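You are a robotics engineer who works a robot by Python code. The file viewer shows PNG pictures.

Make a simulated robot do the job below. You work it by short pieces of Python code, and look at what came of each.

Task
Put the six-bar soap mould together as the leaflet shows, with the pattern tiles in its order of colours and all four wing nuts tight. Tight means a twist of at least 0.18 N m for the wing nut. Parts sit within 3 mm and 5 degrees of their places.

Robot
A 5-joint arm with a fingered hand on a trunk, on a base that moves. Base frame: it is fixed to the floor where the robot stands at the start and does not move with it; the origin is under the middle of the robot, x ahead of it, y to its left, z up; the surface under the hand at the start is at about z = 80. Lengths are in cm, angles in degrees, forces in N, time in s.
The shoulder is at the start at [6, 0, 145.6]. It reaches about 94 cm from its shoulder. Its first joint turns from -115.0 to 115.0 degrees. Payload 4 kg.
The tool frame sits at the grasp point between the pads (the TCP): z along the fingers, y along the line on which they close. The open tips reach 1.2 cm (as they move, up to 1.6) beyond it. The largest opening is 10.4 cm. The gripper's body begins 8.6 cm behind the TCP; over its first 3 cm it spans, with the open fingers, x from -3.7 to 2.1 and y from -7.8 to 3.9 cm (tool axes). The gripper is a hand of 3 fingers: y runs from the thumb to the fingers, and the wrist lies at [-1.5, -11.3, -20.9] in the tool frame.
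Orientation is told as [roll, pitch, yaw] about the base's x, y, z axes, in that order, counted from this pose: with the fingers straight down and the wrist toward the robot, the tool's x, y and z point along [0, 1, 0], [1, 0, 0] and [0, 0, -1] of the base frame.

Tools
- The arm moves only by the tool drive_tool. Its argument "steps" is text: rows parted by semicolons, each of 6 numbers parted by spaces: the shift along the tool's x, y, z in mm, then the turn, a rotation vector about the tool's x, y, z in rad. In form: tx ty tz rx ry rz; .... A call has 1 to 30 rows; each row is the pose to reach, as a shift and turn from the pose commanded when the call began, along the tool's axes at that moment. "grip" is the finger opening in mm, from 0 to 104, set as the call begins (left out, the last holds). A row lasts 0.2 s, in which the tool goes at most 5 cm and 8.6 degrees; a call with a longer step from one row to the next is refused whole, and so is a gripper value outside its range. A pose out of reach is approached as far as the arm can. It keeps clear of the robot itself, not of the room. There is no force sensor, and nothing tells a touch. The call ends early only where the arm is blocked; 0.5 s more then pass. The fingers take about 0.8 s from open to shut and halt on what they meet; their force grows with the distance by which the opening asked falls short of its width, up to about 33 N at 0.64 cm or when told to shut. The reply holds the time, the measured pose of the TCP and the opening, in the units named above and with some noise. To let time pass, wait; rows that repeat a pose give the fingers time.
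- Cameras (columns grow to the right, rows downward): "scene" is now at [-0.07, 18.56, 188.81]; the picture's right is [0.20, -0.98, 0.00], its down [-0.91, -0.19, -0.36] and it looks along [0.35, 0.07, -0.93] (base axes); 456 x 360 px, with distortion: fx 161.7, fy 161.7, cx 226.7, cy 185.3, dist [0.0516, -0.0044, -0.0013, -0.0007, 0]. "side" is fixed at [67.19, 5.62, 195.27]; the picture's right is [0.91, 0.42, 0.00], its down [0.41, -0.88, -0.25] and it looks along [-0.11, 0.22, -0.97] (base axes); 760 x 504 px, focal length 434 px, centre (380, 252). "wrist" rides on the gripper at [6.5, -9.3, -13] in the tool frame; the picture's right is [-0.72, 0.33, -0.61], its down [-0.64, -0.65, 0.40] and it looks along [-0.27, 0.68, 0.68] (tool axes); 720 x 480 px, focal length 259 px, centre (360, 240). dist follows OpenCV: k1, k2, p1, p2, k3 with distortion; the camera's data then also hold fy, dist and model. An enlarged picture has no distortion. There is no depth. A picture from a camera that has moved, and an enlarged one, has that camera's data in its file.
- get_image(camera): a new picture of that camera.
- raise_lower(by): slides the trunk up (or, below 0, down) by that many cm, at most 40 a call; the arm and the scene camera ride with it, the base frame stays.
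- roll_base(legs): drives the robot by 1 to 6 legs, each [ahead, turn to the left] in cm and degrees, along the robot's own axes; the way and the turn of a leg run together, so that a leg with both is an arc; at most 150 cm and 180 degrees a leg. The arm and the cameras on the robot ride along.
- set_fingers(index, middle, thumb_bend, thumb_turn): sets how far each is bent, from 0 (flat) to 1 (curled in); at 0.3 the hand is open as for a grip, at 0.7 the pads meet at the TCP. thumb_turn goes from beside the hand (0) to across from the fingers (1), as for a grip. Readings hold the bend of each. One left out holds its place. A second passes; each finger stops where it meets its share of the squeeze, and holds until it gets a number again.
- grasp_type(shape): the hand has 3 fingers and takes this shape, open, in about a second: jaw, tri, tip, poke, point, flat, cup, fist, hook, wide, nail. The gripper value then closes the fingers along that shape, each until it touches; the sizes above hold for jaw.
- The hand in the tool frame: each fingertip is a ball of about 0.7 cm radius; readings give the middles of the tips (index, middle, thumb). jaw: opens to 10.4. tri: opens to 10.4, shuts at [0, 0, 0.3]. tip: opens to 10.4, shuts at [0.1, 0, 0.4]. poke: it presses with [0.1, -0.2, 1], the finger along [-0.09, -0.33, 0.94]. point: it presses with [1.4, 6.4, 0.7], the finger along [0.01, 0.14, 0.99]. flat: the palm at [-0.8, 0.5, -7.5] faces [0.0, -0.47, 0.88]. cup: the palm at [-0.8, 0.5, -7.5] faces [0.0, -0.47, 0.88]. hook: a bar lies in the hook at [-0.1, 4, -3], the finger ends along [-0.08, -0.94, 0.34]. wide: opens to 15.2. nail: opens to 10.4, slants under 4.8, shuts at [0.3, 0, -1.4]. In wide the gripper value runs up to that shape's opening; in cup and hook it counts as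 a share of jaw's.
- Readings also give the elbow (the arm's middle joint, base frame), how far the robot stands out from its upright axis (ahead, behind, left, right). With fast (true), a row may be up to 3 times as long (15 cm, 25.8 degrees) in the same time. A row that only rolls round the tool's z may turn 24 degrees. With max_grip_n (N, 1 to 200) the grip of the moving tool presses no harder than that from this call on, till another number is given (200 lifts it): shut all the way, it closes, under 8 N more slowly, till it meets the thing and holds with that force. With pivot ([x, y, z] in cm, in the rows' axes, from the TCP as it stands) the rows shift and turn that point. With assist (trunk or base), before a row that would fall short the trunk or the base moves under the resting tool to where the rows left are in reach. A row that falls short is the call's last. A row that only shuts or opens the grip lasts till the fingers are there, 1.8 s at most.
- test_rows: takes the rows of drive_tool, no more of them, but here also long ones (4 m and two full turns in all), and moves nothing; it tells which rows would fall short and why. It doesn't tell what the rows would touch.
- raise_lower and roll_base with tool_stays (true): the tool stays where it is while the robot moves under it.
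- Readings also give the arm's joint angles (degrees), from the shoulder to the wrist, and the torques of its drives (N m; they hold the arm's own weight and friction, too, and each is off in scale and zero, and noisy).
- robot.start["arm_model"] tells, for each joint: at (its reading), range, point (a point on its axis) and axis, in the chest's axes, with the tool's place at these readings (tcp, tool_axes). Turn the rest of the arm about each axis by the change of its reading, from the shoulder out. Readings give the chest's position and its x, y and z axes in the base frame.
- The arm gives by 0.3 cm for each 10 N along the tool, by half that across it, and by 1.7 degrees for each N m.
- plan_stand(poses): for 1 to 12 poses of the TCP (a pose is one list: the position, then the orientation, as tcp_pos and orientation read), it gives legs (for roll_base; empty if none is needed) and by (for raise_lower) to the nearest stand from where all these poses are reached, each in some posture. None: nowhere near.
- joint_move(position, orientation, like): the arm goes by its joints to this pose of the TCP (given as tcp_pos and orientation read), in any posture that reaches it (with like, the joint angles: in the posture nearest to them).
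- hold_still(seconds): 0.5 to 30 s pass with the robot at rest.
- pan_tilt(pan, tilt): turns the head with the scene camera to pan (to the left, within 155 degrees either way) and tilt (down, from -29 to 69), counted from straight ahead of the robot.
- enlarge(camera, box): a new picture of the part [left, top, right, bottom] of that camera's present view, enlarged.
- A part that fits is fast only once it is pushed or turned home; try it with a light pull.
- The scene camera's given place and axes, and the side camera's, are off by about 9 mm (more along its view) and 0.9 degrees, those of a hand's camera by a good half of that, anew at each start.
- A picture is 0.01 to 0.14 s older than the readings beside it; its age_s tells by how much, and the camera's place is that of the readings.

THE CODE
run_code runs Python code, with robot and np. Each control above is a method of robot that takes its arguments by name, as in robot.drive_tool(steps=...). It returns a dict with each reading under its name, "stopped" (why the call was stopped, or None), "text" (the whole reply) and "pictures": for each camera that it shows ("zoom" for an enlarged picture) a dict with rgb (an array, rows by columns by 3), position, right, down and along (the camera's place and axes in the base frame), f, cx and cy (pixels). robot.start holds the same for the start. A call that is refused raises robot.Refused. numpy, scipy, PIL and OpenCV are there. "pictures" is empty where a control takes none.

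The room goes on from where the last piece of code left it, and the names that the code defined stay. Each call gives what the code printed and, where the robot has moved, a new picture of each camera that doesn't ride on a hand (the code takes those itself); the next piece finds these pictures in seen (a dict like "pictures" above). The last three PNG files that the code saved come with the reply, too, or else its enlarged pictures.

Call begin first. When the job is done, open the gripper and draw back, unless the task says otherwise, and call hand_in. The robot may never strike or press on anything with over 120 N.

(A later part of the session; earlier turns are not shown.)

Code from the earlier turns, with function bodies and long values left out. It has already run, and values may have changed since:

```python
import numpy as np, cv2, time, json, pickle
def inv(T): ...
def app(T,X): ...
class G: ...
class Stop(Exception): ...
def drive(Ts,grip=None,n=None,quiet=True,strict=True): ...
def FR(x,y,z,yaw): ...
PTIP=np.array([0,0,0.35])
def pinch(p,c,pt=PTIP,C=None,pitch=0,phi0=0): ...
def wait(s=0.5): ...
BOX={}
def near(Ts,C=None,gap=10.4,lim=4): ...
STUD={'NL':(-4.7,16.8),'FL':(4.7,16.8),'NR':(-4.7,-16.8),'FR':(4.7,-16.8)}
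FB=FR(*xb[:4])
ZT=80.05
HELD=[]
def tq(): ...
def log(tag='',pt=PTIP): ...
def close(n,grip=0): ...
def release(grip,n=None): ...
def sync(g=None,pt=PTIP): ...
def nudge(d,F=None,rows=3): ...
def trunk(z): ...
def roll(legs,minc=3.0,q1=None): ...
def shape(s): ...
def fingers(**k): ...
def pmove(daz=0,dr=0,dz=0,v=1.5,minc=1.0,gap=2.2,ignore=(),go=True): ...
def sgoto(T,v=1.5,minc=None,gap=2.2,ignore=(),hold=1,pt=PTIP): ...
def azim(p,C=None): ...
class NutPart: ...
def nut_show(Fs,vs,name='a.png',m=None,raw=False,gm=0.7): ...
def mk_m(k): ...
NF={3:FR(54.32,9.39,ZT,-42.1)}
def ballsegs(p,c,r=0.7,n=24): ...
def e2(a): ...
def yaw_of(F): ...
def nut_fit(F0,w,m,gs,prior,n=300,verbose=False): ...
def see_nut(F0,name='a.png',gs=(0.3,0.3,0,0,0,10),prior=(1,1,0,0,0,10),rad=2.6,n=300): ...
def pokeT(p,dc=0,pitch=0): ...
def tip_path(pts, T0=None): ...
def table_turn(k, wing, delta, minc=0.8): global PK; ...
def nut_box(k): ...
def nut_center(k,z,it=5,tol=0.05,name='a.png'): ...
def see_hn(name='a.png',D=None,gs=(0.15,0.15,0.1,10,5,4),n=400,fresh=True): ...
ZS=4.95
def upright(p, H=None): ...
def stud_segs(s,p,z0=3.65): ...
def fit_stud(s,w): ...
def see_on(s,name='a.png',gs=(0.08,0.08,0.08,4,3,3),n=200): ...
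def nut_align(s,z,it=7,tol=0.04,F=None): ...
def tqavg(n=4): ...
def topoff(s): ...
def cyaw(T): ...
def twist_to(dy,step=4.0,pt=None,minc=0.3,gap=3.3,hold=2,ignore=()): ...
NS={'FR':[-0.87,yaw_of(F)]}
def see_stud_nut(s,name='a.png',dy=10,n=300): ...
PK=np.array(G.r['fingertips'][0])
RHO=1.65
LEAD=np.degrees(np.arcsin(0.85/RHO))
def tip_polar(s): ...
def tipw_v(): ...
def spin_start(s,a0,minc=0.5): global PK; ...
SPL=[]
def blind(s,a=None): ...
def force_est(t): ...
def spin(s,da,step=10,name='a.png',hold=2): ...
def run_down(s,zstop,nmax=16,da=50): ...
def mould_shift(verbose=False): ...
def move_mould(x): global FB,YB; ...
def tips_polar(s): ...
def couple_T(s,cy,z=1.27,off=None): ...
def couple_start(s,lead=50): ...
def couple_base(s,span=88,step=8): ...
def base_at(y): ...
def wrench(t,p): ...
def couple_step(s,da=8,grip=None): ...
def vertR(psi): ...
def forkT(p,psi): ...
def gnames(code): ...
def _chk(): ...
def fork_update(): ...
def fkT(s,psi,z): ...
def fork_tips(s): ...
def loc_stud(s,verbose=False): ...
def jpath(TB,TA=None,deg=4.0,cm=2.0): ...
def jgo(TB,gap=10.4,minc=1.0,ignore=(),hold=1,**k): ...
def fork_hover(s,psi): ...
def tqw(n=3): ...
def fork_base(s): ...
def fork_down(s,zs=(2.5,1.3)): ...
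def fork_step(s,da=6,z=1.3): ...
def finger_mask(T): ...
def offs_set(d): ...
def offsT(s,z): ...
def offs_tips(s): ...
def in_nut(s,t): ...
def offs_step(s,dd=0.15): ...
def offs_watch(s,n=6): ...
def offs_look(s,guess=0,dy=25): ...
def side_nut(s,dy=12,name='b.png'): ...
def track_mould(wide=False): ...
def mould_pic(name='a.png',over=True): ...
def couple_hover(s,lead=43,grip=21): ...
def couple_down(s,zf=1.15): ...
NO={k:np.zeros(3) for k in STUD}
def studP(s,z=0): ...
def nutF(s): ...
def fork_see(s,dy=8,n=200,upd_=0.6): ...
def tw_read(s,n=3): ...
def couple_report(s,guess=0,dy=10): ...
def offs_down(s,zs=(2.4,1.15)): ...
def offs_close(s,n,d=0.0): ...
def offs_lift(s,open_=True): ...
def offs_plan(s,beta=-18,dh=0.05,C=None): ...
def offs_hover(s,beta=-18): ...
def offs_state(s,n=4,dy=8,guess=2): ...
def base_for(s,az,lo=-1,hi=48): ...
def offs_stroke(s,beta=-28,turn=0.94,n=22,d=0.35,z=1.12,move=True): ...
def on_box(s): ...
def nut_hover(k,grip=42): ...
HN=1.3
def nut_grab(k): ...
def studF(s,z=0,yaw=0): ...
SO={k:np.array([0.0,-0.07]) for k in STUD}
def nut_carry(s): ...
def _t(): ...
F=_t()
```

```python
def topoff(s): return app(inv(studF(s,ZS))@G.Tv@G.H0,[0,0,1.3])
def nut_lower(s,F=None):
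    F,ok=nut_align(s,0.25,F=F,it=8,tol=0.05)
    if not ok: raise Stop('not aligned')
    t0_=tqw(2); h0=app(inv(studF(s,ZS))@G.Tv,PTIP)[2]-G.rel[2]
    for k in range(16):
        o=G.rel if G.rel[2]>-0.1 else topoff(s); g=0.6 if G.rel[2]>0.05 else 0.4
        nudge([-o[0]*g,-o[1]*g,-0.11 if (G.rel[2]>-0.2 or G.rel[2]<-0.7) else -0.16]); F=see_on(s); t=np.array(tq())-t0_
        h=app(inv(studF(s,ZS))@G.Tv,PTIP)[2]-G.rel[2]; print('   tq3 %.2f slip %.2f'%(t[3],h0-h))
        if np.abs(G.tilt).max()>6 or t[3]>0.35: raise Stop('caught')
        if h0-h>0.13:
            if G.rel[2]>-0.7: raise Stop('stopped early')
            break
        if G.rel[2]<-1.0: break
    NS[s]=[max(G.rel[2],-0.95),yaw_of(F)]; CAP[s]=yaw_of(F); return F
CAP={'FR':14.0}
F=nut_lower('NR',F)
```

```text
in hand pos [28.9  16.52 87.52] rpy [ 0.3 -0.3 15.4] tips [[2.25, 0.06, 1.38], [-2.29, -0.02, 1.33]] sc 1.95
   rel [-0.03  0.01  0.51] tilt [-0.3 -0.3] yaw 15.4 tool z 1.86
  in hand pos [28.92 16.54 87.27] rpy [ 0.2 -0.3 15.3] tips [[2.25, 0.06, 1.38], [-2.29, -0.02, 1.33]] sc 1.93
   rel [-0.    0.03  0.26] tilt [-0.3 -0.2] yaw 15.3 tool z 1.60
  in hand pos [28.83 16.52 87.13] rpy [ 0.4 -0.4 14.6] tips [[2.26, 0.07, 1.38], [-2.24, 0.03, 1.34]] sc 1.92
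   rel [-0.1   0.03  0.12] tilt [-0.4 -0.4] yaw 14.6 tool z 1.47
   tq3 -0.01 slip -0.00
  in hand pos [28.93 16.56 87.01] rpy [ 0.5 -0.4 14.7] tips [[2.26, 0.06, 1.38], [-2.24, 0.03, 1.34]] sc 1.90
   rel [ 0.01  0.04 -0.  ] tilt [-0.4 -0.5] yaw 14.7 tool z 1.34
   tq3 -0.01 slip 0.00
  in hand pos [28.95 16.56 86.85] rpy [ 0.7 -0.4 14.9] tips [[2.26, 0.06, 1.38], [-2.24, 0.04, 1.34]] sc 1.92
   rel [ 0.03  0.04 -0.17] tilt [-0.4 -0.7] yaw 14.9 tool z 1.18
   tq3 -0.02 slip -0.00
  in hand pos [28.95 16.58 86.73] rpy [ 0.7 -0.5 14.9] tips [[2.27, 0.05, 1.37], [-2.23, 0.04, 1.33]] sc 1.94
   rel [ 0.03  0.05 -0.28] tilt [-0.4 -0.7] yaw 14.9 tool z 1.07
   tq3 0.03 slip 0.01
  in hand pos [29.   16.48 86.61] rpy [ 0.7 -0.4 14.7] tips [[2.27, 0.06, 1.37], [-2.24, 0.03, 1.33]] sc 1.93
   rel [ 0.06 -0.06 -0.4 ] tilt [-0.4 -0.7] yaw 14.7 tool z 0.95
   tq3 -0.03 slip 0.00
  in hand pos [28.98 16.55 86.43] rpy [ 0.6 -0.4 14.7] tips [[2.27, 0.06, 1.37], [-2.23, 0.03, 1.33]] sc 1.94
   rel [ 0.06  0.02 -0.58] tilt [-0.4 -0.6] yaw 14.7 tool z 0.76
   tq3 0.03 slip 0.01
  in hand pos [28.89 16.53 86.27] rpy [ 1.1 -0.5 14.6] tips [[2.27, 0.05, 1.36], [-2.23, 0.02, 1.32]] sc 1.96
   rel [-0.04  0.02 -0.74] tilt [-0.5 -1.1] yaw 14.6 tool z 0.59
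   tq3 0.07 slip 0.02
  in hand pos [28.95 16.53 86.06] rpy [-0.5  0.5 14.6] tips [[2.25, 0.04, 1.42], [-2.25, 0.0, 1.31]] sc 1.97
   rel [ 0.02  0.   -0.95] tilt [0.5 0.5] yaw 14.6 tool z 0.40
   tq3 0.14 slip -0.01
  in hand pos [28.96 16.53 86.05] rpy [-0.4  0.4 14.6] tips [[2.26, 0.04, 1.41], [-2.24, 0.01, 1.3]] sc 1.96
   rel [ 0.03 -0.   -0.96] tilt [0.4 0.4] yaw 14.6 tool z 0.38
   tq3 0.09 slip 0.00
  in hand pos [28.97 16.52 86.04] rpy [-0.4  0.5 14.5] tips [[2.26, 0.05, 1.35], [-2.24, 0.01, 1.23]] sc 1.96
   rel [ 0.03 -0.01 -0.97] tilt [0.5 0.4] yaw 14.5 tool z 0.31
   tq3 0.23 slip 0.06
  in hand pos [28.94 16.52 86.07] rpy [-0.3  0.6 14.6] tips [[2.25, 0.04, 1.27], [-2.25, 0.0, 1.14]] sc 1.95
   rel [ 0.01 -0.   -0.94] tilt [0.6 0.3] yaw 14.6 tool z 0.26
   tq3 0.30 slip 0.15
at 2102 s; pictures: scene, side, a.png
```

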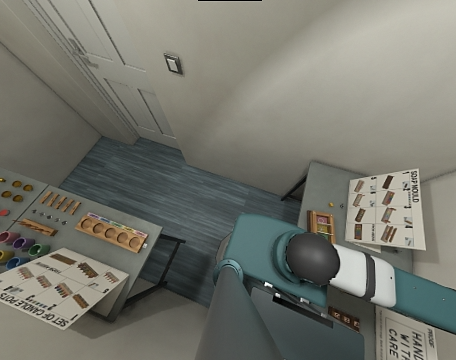

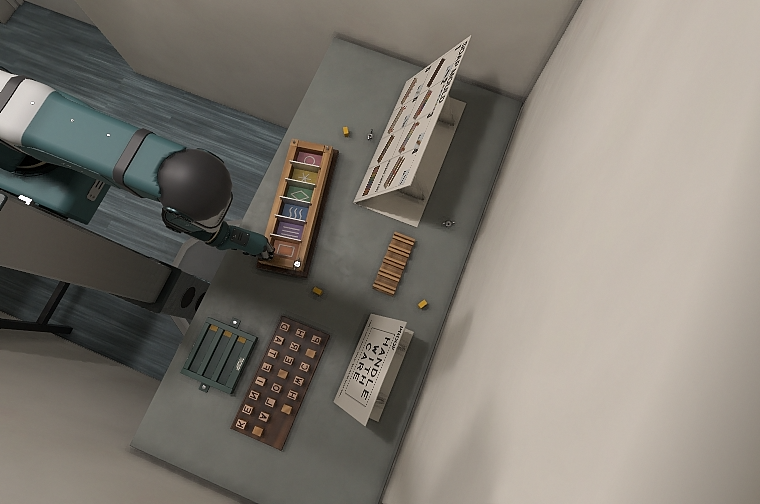

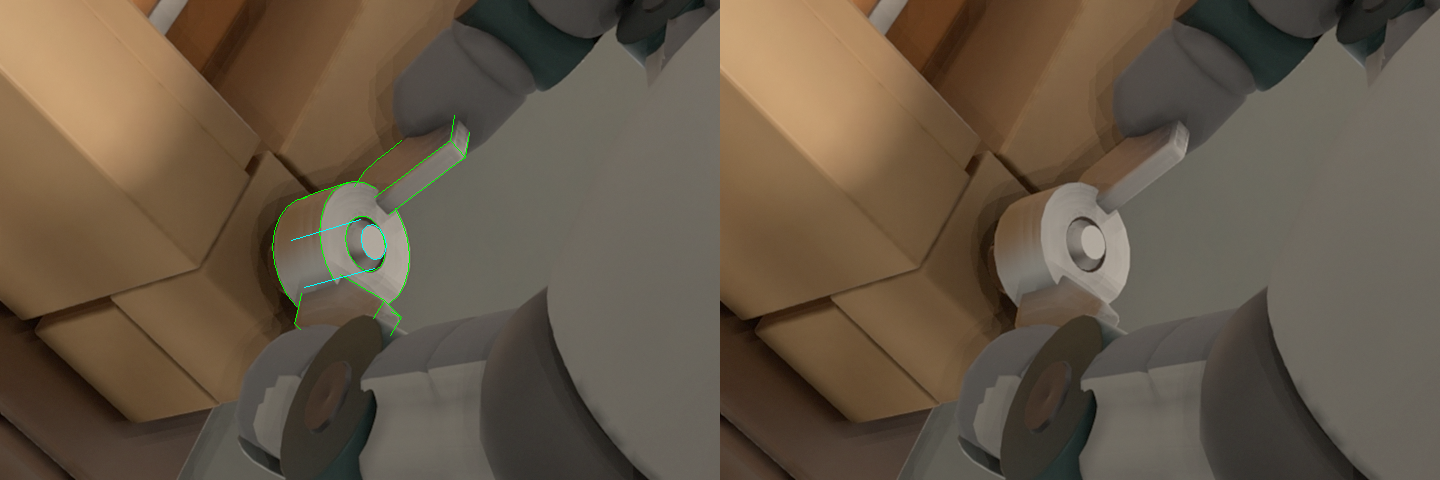

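```python
import inspect
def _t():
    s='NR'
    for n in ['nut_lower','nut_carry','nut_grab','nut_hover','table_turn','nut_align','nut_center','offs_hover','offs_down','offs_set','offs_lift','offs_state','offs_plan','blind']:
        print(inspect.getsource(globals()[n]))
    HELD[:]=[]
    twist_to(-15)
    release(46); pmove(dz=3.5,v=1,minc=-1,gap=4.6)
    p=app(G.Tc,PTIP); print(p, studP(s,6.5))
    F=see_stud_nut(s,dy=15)
_t()
```

```text
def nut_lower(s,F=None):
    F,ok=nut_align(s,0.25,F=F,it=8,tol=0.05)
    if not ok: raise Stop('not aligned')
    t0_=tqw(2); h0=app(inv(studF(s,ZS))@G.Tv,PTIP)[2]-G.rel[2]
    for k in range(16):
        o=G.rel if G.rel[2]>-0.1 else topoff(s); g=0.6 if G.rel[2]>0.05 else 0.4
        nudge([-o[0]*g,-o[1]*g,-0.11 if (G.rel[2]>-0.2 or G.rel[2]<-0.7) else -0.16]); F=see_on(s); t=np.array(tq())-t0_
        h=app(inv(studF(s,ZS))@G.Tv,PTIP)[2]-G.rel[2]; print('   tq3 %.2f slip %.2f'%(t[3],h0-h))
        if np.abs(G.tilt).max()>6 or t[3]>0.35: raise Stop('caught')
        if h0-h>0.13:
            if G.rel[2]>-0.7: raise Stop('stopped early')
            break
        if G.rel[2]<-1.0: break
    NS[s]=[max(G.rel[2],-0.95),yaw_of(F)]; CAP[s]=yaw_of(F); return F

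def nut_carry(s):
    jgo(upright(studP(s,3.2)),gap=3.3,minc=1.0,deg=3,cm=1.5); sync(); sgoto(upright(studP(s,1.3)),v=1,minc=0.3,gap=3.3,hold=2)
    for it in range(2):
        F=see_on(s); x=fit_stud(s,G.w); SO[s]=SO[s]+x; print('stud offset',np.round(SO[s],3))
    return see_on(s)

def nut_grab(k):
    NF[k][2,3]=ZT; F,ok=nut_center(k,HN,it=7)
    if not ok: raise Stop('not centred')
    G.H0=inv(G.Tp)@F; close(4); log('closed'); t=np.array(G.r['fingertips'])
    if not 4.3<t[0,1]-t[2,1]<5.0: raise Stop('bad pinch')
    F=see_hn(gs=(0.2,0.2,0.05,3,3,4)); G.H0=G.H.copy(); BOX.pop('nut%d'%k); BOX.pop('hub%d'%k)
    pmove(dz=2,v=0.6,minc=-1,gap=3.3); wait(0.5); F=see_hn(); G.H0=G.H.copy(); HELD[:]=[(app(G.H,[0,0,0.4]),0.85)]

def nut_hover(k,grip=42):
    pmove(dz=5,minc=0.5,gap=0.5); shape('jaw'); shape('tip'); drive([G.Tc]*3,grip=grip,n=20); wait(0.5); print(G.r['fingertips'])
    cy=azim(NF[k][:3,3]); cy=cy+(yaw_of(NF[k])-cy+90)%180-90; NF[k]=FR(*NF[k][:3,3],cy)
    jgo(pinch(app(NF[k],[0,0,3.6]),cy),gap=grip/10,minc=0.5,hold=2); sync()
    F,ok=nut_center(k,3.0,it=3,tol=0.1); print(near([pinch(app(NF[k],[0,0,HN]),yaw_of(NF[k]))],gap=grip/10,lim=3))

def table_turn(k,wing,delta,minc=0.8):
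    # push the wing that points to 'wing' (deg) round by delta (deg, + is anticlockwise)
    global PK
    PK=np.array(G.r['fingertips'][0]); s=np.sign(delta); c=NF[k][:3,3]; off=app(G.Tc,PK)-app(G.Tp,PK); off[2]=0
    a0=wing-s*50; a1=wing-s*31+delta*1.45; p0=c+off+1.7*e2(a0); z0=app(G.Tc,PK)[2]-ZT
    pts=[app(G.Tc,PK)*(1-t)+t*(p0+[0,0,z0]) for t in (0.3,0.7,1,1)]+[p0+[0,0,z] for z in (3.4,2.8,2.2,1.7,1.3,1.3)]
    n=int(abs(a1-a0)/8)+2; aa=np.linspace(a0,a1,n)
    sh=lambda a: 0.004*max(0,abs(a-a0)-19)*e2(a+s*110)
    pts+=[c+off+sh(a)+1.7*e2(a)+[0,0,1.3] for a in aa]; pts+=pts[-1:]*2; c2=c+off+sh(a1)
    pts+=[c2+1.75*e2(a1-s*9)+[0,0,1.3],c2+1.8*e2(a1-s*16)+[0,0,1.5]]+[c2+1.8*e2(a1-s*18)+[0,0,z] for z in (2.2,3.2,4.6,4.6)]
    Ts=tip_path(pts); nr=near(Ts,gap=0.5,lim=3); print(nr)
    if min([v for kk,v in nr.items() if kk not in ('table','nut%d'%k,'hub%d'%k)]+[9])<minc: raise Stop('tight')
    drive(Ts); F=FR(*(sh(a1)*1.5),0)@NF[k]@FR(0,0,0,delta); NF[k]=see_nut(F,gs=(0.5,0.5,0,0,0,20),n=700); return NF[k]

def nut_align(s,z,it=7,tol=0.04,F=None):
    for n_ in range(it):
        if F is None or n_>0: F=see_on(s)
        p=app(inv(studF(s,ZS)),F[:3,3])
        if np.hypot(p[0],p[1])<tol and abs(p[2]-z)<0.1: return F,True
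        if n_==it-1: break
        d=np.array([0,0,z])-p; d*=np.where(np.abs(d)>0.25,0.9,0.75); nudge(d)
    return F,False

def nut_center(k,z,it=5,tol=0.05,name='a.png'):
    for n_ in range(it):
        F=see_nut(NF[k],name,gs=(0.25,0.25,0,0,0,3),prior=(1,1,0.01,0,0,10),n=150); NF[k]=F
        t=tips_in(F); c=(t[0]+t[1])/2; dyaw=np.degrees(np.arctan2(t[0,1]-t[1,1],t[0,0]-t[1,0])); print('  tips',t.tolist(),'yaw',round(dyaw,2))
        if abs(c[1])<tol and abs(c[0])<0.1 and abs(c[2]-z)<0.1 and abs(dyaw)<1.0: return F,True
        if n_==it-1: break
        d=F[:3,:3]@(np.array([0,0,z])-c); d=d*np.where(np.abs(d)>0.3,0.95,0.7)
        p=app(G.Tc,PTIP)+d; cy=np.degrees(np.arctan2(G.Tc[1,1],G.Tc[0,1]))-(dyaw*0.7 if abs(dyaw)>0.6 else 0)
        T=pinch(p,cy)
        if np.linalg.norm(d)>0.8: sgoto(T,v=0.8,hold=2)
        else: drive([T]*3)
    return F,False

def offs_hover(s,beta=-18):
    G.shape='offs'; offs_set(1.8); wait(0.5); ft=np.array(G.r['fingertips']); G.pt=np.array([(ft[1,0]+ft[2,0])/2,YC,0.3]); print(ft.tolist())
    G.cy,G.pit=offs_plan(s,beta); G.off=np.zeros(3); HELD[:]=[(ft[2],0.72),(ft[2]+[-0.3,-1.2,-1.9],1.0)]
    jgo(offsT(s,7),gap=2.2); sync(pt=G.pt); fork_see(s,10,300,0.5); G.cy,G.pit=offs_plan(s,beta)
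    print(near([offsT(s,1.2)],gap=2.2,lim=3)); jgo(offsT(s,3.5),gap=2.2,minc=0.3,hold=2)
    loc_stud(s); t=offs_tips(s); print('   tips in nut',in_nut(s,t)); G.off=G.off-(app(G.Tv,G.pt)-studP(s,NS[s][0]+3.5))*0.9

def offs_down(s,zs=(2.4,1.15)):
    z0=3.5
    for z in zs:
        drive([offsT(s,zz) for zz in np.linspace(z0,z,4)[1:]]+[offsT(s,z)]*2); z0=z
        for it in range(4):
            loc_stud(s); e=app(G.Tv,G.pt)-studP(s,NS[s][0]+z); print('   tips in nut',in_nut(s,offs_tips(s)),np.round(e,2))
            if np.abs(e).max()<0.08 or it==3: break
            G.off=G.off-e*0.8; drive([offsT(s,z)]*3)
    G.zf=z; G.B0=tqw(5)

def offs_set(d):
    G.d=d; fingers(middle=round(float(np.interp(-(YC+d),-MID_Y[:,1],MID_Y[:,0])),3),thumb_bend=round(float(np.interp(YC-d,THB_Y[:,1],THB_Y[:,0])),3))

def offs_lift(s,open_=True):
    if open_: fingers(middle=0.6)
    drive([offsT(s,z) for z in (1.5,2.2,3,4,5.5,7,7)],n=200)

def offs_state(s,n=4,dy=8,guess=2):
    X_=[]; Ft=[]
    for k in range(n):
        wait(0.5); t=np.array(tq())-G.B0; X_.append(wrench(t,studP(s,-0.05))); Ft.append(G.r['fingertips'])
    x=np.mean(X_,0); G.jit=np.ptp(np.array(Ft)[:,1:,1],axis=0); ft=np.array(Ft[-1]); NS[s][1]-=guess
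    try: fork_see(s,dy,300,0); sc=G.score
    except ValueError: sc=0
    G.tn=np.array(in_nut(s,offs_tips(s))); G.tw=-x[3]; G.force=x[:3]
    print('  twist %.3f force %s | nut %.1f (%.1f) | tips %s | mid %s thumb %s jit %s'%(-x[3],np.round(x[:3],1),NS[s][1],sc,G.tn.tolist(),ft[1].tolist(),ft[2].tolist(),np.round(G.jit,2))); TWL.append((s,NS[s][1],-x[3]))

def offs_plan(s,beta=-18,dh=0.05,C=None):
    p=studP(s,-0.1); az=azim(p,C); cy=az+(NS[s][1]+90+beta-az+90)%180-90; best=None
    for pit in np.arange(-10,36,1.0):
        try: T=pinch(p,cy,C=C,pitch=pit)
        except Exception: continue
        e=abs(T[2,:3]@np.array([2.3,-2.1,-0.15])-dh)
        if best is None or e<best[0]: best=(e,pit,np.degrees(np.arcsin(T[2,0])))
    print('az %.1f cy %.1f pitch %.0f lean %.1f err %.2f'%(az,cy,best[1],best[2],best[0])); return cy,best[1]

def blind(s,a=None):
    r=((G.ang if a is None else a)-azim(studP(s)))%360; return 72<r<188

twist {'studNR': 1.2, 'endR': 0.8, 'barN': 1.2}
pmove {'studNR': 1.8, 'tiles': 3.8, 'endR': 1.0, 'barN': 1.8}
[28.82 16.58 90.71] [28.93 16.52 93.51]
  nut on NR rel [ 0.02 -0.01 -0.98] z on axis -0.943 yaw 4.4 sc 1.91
at 2106 s; pictures: scene, side, a.png
```

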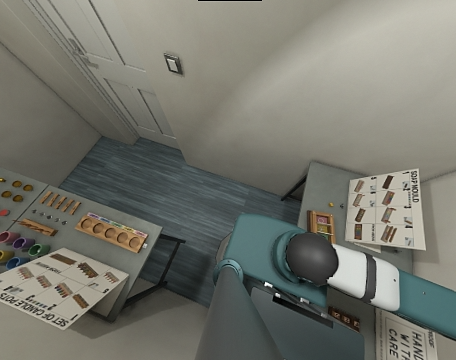

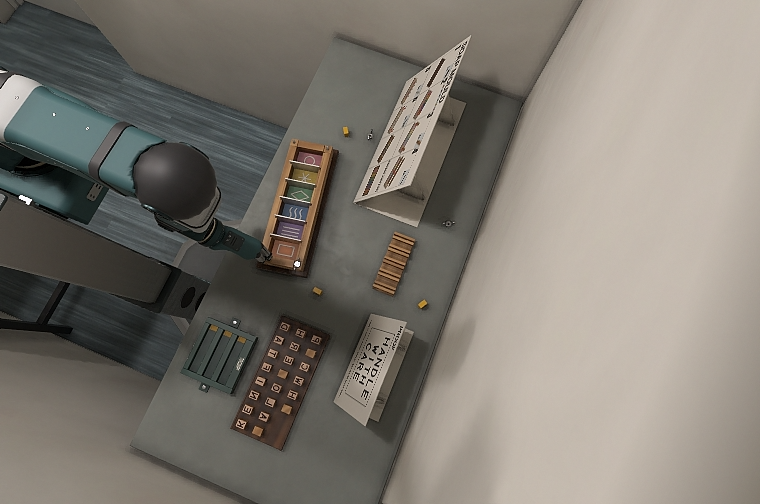

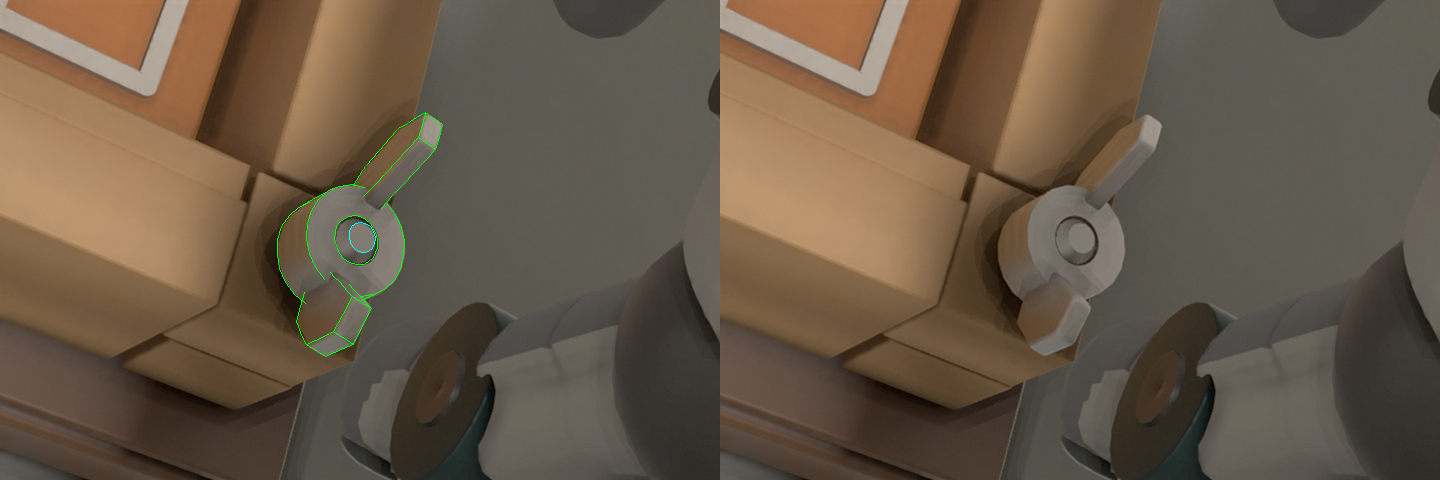

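```python
def _t():
    s='NR'
    pmove(dz=3.0,v=1.5,minc=0.5,gap=4.6)
    drive([G.Tc],n=200); shape('jaw'); shape('poke'); wait(0.5)
    print(G.r['fingertips'], azim(studP(s)))
    spin_start(s, NS[s][1]+55)
    G.t0=tqavg(4)
    r=run_down(s,-1.05,nmax=8,da=50); print(r,NS[s],G.ang)
_t()
```

```text
pmove {'studNR': 3.8}
[[0.27, 0.19, 0.37], [-0.95, -0.45, -4.77], [0.59, -0.32, -4.04]] 4.655815511230571
sgoto {'studNR': 1.6}
  nut on NR rel [ 0.01 -0.01 -0.96] z on axis -0.934 yaw 4.4 sc 1.91
off [-0.07  0.01  0.03]
  nut on NR rel [-0.03  0.03 -0.88] z on axis -0.935 yaw 4.1 sc 1.85
tip r 1.50 a 63.9 z 1.30
  nut on NR rel [ 0.01 -0.01 -0.96] z on axis -0.941 yaw -22.1 sc 1.93
  ang 9 lag -0.6 pen 0.13 | tip r 1.45 z 1.28 | arm err [ 0.03  0.03 -0.  ] finger [-0.03 -0.16  0.  ] force [-0.9  6.6] roll -0.18
force
False [np.float64(-0.941443476877342), np.float64(-22.13323919436642)] 9.447787418110671
at 2116 s; pictures: scene, side, a.png
```

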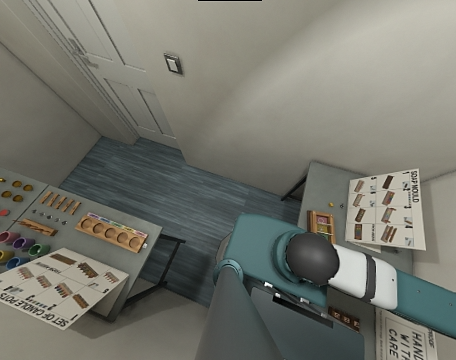

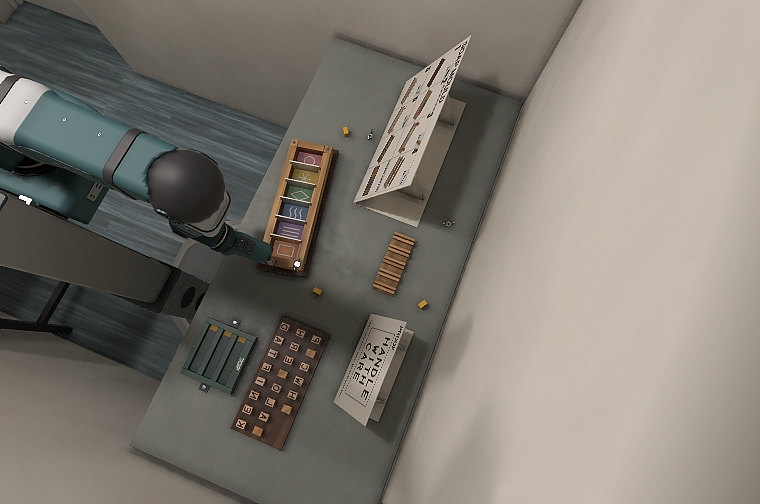

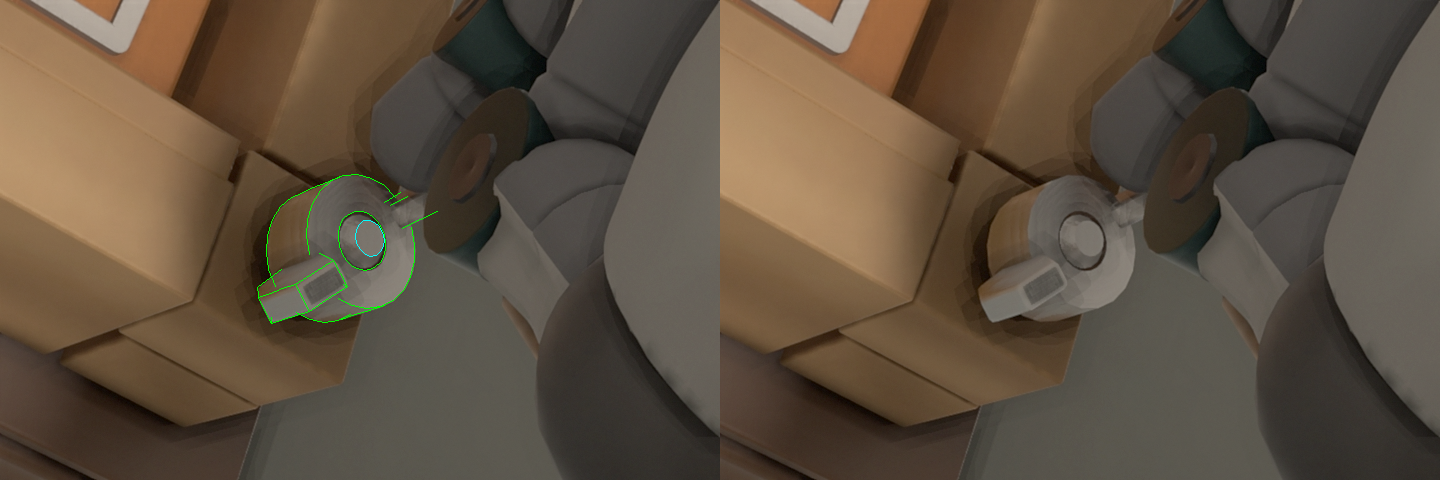

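```python
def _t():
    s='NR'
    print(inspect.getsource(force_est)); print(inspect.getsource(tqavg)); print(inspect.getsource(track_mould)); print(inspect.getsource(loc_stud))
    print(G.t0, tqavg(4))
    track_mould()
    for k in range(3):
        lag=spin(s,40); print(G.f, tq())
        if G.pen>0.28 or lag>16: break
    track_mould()
_t()
```

```text
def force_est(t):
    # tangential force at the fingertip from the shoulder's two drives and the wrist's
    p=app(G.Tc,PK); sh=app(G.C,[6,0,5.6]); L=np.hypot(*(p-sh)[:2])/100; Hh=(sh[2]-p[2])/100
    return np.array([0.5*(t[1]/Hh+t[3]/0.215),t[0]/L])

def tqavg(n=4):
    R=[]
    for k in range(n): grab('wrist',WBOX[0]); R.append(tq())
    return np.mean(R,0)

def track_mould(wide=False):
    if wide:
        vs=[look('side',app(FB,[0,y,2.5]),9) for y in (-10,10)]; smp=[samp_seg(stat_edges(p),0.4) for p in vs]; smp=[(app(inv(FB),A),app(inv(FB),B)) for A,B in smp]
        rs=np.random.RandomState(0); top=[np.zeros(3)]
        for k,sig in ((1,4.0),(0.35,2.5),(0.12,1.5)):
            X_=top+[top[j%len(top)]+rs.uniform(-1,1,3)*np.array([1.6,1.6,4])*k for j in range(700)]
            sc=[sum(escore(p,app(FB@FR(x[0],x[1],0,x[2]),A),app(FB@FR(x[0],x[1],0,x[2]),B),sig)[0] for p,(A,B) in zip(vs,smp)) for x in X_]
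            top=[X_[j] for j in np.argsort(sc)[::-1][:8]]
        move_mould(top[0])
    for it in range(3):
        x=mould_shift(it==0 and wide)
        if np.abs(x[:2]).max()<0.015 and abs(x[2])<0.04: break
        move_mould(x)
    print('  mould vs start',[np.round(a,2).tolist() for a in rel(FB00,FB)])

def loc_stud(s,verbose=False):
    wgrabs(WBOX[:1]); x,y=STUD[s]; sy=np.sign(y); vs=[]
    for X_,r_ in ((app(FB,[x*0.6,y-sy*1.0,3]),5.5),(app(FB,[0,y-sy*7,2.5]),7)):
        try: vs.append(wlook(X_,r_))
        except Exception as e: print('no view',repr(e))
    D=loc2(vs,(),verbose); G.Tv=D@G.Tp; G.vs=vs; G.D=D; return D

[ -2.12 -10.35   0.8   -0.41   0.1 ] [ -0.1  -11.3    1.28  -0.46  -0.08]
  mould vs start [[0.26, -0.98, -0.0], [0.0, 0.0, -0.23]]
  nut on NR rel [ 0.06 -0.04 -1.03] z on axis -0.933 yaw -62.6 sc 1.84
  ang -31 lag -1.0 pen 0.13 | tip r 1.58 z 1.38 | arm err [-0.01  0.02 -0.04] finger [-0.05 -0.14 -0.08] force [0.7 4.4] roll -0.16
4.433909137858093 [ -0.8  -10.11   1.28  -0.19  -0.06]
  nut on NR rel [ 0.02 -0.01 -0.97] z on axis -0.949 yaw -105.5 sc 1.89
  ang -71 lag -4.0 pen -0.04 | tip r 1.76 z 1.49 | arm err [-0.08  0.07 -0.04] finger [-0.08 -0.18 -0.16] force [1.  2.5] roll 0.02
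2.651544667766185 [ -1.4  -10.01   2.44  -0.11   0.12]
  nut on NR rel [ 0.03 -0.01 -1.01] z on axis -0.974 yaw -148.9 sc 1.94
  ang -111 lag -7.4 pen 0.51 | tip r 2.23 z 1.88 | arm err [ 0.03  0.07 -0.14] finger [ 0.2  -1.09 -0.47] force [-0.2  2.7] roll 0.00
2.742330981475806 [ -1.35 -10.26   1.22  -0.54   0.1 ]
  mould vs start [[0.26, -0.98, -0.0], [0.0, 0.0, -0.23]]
at 2121 s; pictures: scene, side, a.png
```

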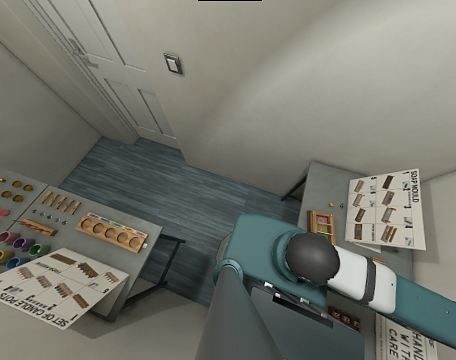

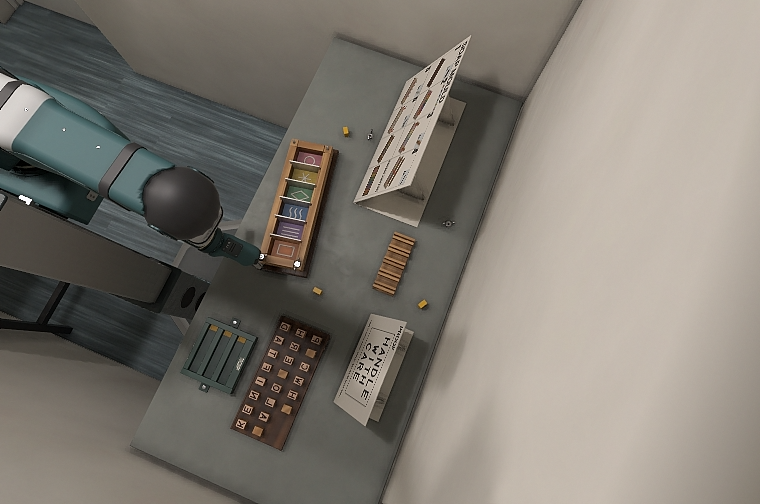

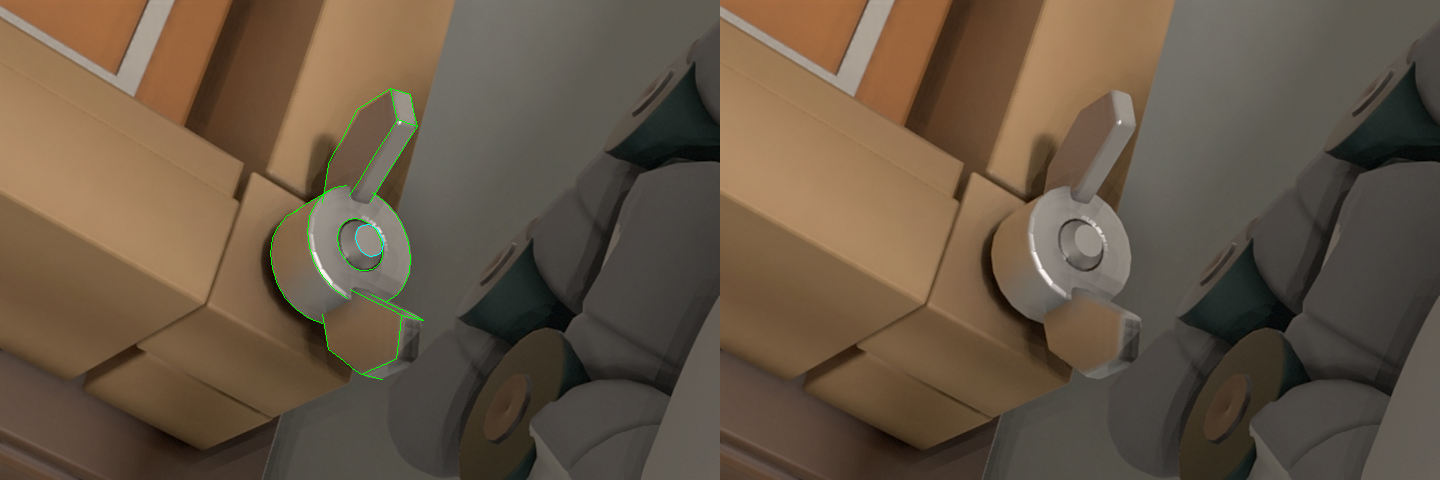

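```python
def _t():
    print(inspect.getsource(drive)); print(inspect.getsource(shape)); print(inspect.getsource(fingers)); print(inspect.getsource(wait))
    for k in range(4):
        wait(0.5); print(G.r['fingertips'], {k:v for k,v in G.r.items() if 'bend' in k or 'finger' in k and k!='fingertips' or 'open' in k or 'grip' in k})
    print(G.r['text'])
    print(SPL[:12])
_t()
```

```text
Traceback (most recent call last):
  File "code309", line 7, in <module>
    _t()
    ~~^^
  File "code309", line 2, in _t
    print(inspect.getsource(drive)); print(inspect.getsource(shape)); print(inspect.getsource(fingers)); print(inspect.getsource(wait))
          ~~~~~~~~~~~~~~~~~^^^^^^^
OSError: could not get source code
at 2121 s; pictures: none, as the robot has not moved
```

```python
def _t():
    for k in range(4):
        wait(0.5); print(G.r['fingertips'])
    print(G.r['text'])
    print(np.round([x[1:] for x in SPL[:14]],2))
_t()
```

```text
[[0.39, -0.71, -0.09], [-0.95, -0.45, -4.77], [0.6, -0.35, -4.1]]
[[0.31, -0.54, -0.02], [-0.95, -0.45, -4.77], [0.6, -0.35, -4.1]]
[[0.28, -0.23, 0.0], [-0.95, -0.45, -4.77], [0.6, -0.35, -4.1]]
[[0.3, 0.0, 0.29], [-0.95, -0.45, -4.77], [0.6, -0.35, -4.1]]
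time_s: 2123.2
tcp_pos: [28.05, 14.63, 87.95]
orientation: [-2.4, -0.4, 1.6]
finger_gap: 0.01
shape: poke
bend: [0.71, 0.93, 1.0, 1.0]
fingertips: [[0.3, 0.0, 0.29], [-0.95, -0.45, -4.77], [0.6, -0.35, -4.1]]
joint angles: [95.0, 84.1, 0.0, 131.5, 0.0, -73.0, -3.9]
joint torques: [-1.23, -9.95, 0.55, 1.36, 0.13, -0.41, 0.07]
elbow: [34.3, 13.1, 139.87]
trunk travel left (down, up): [-91.3, 7.7]
robot x, y, heading: [0.47, 8.07, 93.6]
stands out: [28.6, 28.6, 32.6, 41.4]
chest position: [0.4, 8.16, 139.96]
chest axes: [[-0.0614, 0.9981, 0.0], [-0.9981, -0.0614, 0.0001], [0.0001, 0.0, 1.0]]
head pan, tilt: [19.9, 67.9]
Traceback (most recent call last):
  File "code310", line 6, in <module>
    _t()
    ~~^^
  File "code310", line 5, in _t
    print(np.round([x[1:] for x in SPL[:14]],2))
          ~~~~~~~~^^^^^^^^^^^^^^^^^^^^^^^^^^^^^
ValueError: setting an array element with a sequence. The requested array has an inhomogeneous shape after 1 dimensions. The detected shape was (14,) + inhomogeneous part.
at 2123 s; pictures: scene, side
```

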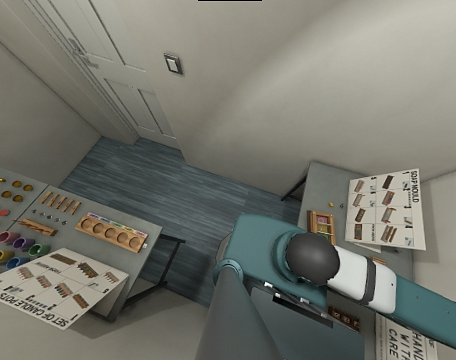

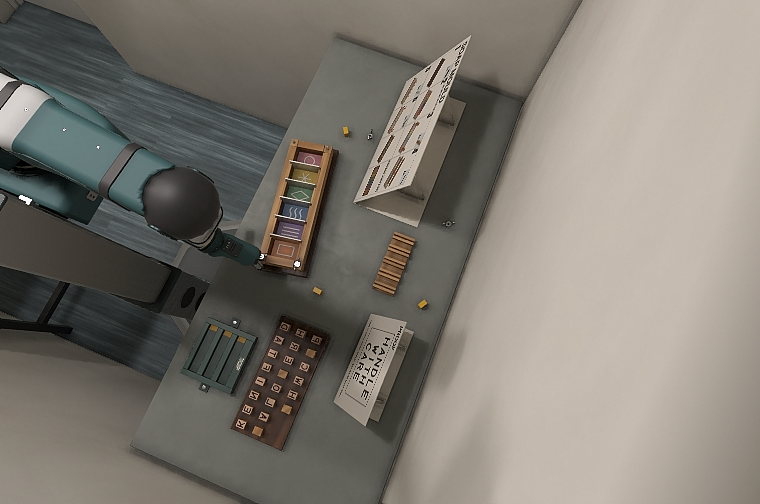

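```python
def _t():
    s='NR'
    for x in SPL[:40]: print(x if len(x)!=6 else [x[0]]+np.round(x[1:],2).tolist())
    wait(1.0); print(G.r['fingertips'])
    see_stud_nut(s,dy=25,n=400); print(tip_polar(s), G.ang, RHO, LEAD)
_t()
```

```text
('FR', 1.5, np.float64(-0.9266928203745866), np.float64(8.178291124063804), np.float64(1.88704110129018))
('FR', -38.5, np.float64(-0.9397281262197332), np.float64(-5.546087521622269), np.float64(1.8593534688559776))
('FR', -78.5, np.float64(-0.9496861445496605), np.float64(4.081768579931193), np.float64(1.9143801648796277))
('FR', -118.5, np.float64(-0.9635192680371979), np.float64(3.3600581267847076), np.float64(1.9205285051009051))
('FR', -298.5, np.float64(-1.0227027589208144), np.float64(6.180148490034071), np.float64(1.8906188168159024))
('FR', -458.5, np.float64(-1.052877092393073), np.float64(17.262591223724712), np.float64(1.9165914999155482))
['FR', -433.5, -1.05, -11.02, -0.03, 1.9]
['FR', -445.5, -1.04, 1.21, 0.1, 1.91]
['FR', -457.5, -1.06, 3.27, 0.1, 1.93]
['FR', -469.5, -1.06, -1.53, 0.09, 1.89]
['FR', -481.5, -1.07, 1.57, 0.09, 1.9]
['FR', -531.5, -1.08, -1.43, -0.13, 1.97]
['FR', -666.5, -1.13, 3.81, 0.13, 1.92]
['FR', -716.5, -1.13, 4.59, 0.04, 1.82]
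['FR', -766.5, -1.14, 5.42, 0.16, 1.86]
['FR', -816.5, -1.15, 9.19, 0.1, 1.89]
['FR', -866.5, -1.16, 5.18, 0.16, 1.91]
['FR', -1021.5, -1.22, -1.09, 0.18, 1.89]
['FR', -1071.5, -1.22, 6.82, 0.2, 1.84]
['FR', -1121.5, -1.22, 5.04, 0.08, 1.82]
['FR', -1171.5, -1.25, 7.37, 0.13, 1.88]
['FR', -1196.5, -1.26, 4.35, 0.07, 1.88]
['FR', -1221.5, -1.27, 4.46, 0.09, 1.89]
['FR', -1246.5, -1.27, 5.53, 0.09, 1.92]
['FR', -1371.5, -1.31, -1.33, 0.06, 1.78]
['FR', -1396.5, -1.32, 6.98, 0.09, 1.88]
['FR', -1421.5, -1.33, 13.87, 0.2, 1.83]
['FR', -1446.5, -1.32, 19.2, 0.29, 1.85]
['FR', -1458.5, -1.3, 31.25, 0.67, 1.89]
['FR', -1470.5, -1.39, 24.52, 0.31, 1.53]
['NR', 9.45, -0.94, -0.57, 0.13, 1.93]
['NR', -30.55, -0.93, -1.05, 0.13, 1.84]
['NR', -70.55, -0.95, -3.96, -0.04, 1.89]
['NR', -110.55, -0.97, -7.38, 0.51, 1.94]
[[0.3, 0.0, 0.29], [-0.95, -0.45, -4.77], [0.6, -0.35, -4.1]]
  nut on NR rel [ 0.06 -0.03 -1.05] z on axis -0.975 yaw -149.2 sc 1.93
(np.float64(1.770255952149047), np.float64(-115.89446290536505), np.float64(1.4969750132115962)) -110.55221258188934 1.65 31.007583006867137
at 2124 s; pictures: scene, side, a.png
```

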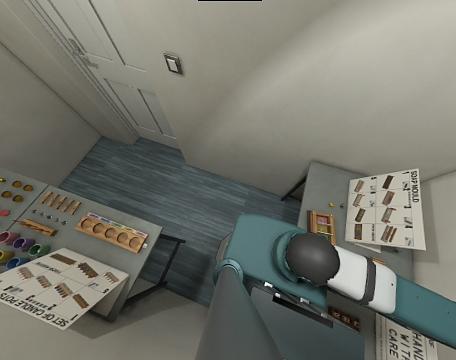

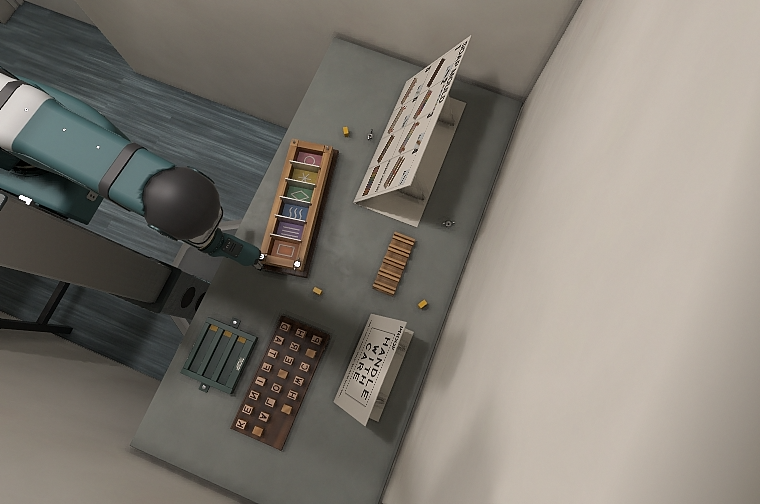

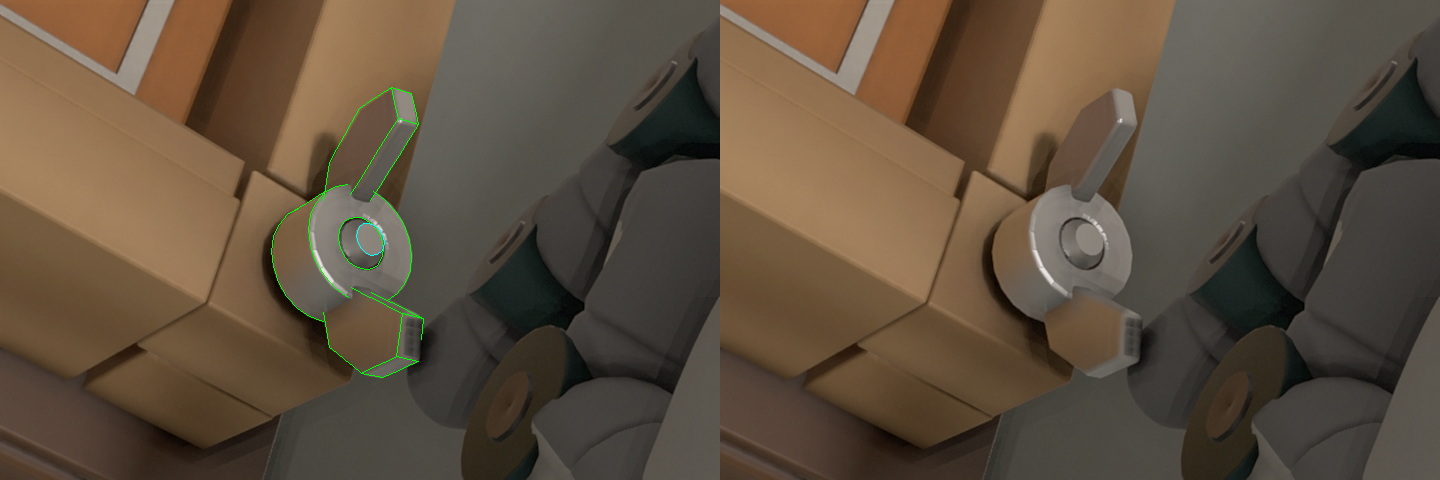

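```python
def settle_finger(tol=0.3,n=8):
    for k in range(n):
        if np.linalg.norm(np.array(G.r['fingertips'][0])-PK)<tol: return True
        wait(0.5)
    return False
def run_to(s,yaw_end,nmax=40,da=50,fmax=9):
    # spin until the wing's unwrapped yaw has reached yaw_end
    for k in range(nmax):
        d=min(da if not blind(s,G.ang-da) else 35,G.ang-LEAD-yaw_end)
        if d<3: return True
        lag=spin(s,d)
        if np.linalg.norm(np.array(G.r['fingertips'][0])-PK)>0.4:
            print('  twitch'); 
            if not settle_finger(): print('finger stays off'); return False
            lag=spin(s,1,hold=1)
        if G.f>fmax: print('force'); return False
        if G.pen>0.3 or lag>16:
            spin(s,-(lag+12),step=10); lag=spin(s,24,step=4)
            if G.pen>0.3 or lag>16 or G.f>fmax: print('resists'); return False
    return False
def _t():
    global PK
    s='NR'; PK=np.array(G.r['fingertips'][0]); G.t0=np.array([-1.5,-10.2,1.2,-0.4,0.05])
    r=run_to(s,CAP[s]-720); print(r,NS[s],G.ang); track_mould()
_t()
```

```text
nut on NR rel [-0.01  0.02 -0.96] z on axis -0.981 yaw 178.5 sc 1.91
  ang -161 lag 10.1 pen 0.07 | tip r 1.68 z 1.32 | arm err [-0.01  0.08 -0.03] finger [-0.11  0.03 -0.01] force [ 0.3 -2. ] roll 0.08
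  ang -196 blind, force [-1.3 -1.1] finger [-0.13 -0.14 -0.15]
  ang -231 blind, force [-2.1 -0.3] finger [ 0.05 -0.36 -0.14]
  ang -266 blind, force [-2.3  0.4] finger [-0.08 -0.04 -0.01]
  nut on NR rel [ 0.01 -0.01 -1.04] z on axis -1.032 yaw 9.1 sc 1.90
  ang -316 lag -4.3 pen 0.12 | tip r 1.75 z 1.26 | arm err [ 0.    0.06 -0.08] finger [-0.15  0.26  0.11] force [-0.1  0.1] roll 0.01
  nut on NR rel [ 0.02 -0.01 -1.07] z on axis -1.033 yaw -38.0 sc 1.87
  ang -366 lag -1.4 pen 0.03 | tip r 1.67 z 1.38 | arm err [-0.06  0.03 -0.02] finger [-0.06 -0.05 -0.09] force [-0.5  2.3] roll -0.12
  nut on NR rel [ 0.01  0.01 -1.03] z on axis -1.044 yaw -66.7 sc 1.44
  ang -416 lag 19.8 pen 0.12 | tip r 2.14 z 1.17 | arm err [-0.23  0.12  0.02] finger [-0.09  0.3   0.1 ] force [ 1.4 -1.9] roll 0.05
  nut on NR rel [ 0.04 -0.03 -1.1 ] z on axis -1.027 yaw -58.5 sc 1.84
  ang -384 lag -3.8 pen -0.01 | tip r 1.60 z 1.35 | arm err [-0.09  0.08  0.02] finger [ 0.04 -0.16 -0.12] force [1.2 0.8] roll -0.01
  nut on NR rel [ 0.08 -0.07 -1.17] z on axis -1.032 yaw -54.5 sc 1.44
  ang -408 lag 24.2 pen 1.24 | tip r 1.35 z 1.61 | arm err [-0.13  0.08  0.06] finger [ 0.03 -0.81 -0.41] force [ 1.1 -1.3] roll -0.03
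resists
False [np.float64(-1.0319604919516583), np.float64(-54.47410490001853)] -407.7152402699442
  mould vs start [[0.26, -0.98, -0.0], [0.0, 0.0, -0.23]]
at 2141 s; pictures: scene, side, a.png
```

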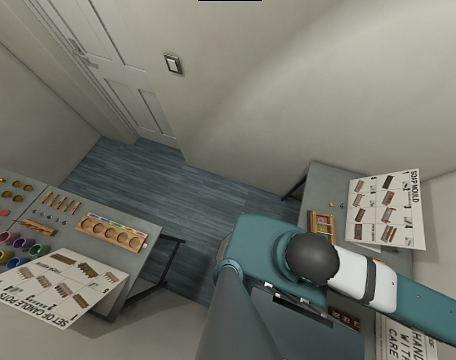

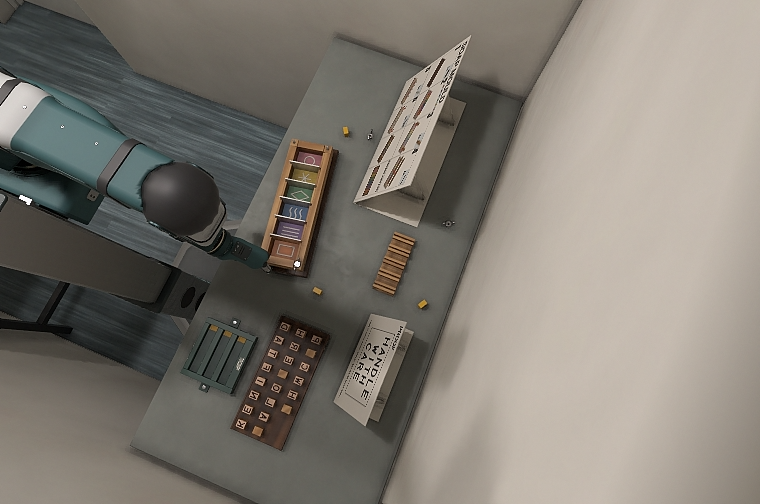

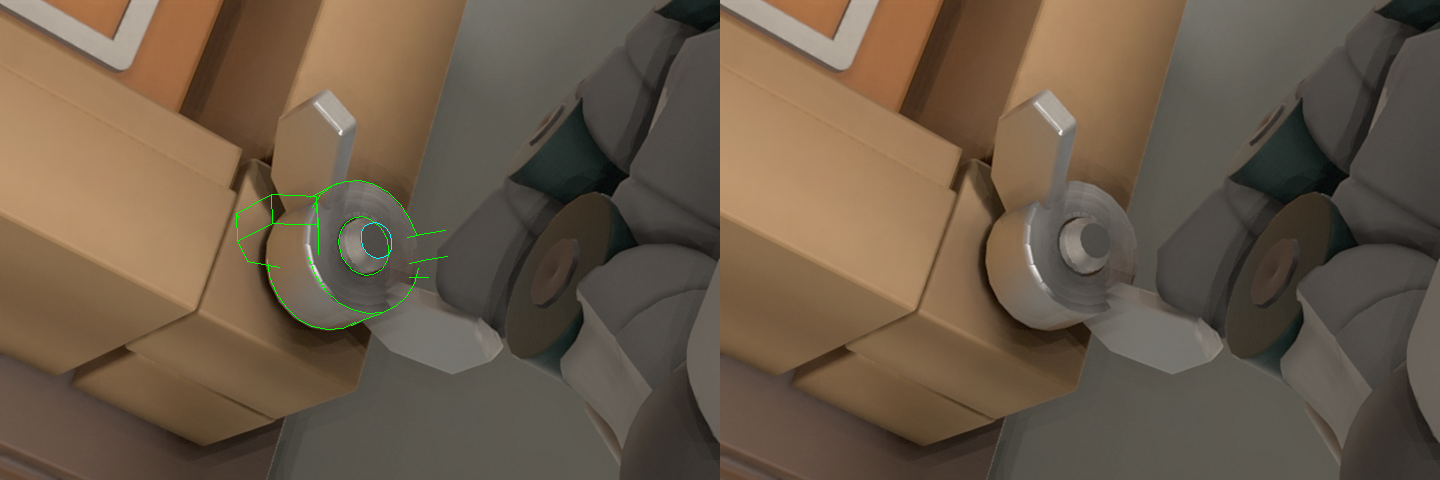

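```python
def see_nut_wide(s,name='a.png',dy=18,n=300):
    z0,y0=NS[s]; F=see_stud_nut(s,name,dy=dy,n=n)
    if G.score<1.7:
        NS[s]=[z0,y0-25]; F=see_stud_nut(s,name,dy=70,n=900)
    return F
def spin(s,da,step=10,name='a.png',hold=2):
    n=int(abs(da)/step+0.999); c=studP(s,NS[s][0])+G.off+[0,0,1.27]
    Ts=tip_path([c+RHO*e2(G.ang-da*t) for t in np.linspace(0,1,n+1)[1:]]); drive(Ts+Ts[-1:]*hold); G.ang-=da
    t=tqavg(3)-G.t0; tp=np.array(G.r['fingertips'][0]); f=force_est(t); G.f=np.linalg.norm(f)
    ye=G.ang-LEAD+4; y0=NS[s][1]; dy=(ye-y0+110)%180-110
    if dy<0 and da>0: NS[s][1]=y0+dy; NS[s][0]+=dy/3600
    if blind(s):
        print('  ang %.0f blind, force %s finger %s'%(G.ang,np.round(f,1),np.round(tp-PK,2))); G.pen=0; G.score=0; return 0
    F=see_nut_wide(s,name); r,a,z=tip_polar(s); e=app(G.Tc,PK)-G.off-app(G.Tv,PK)
    lag=(NS[s][1]-(G.ang-LEAD)+130)%180-130; pen=0.85-r*np.sin(np.radians((a-NS[s][1]+30)%180-30))
    if lag<-10: pen=min(pen,0)
    print('  ang %.0f lag %.1f pen %.2f | tip r %.2f z %.2f | arm err %s finger %s force %s roll %.2f'%(G.ang,lag,pen,r,z,np.round(e,2),np.round(tp-PK,2),np.round(f,1),t[4])); SPL.append((s,G.ang,NS[s][0],lag,pen,G.score)); G.pen=pen; return lag
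def _t():
    s='NR'
    for k in range(6):
        wait(0.5); print(G.r['fingertips'][0])
    NS[s][1]=-110; see_stud_nut(s,dy=40,n=600)
_t()
```

```text
[0.33, -0.81, -0.12]
[0.33, -0.81, -0.12]
[0.33, -0.81, -0.12]
[0.33, -0.81, -0.12]
[0.33, -0.81, -0.12]
[0.33, -0.81, -0.12]
  nut on NR rel [ 0.04 -0.03 -1.13] z on axis -1.054 yaw -106.4 sc 1.88
at 2144 s; pictures: scene, side, a.png
```

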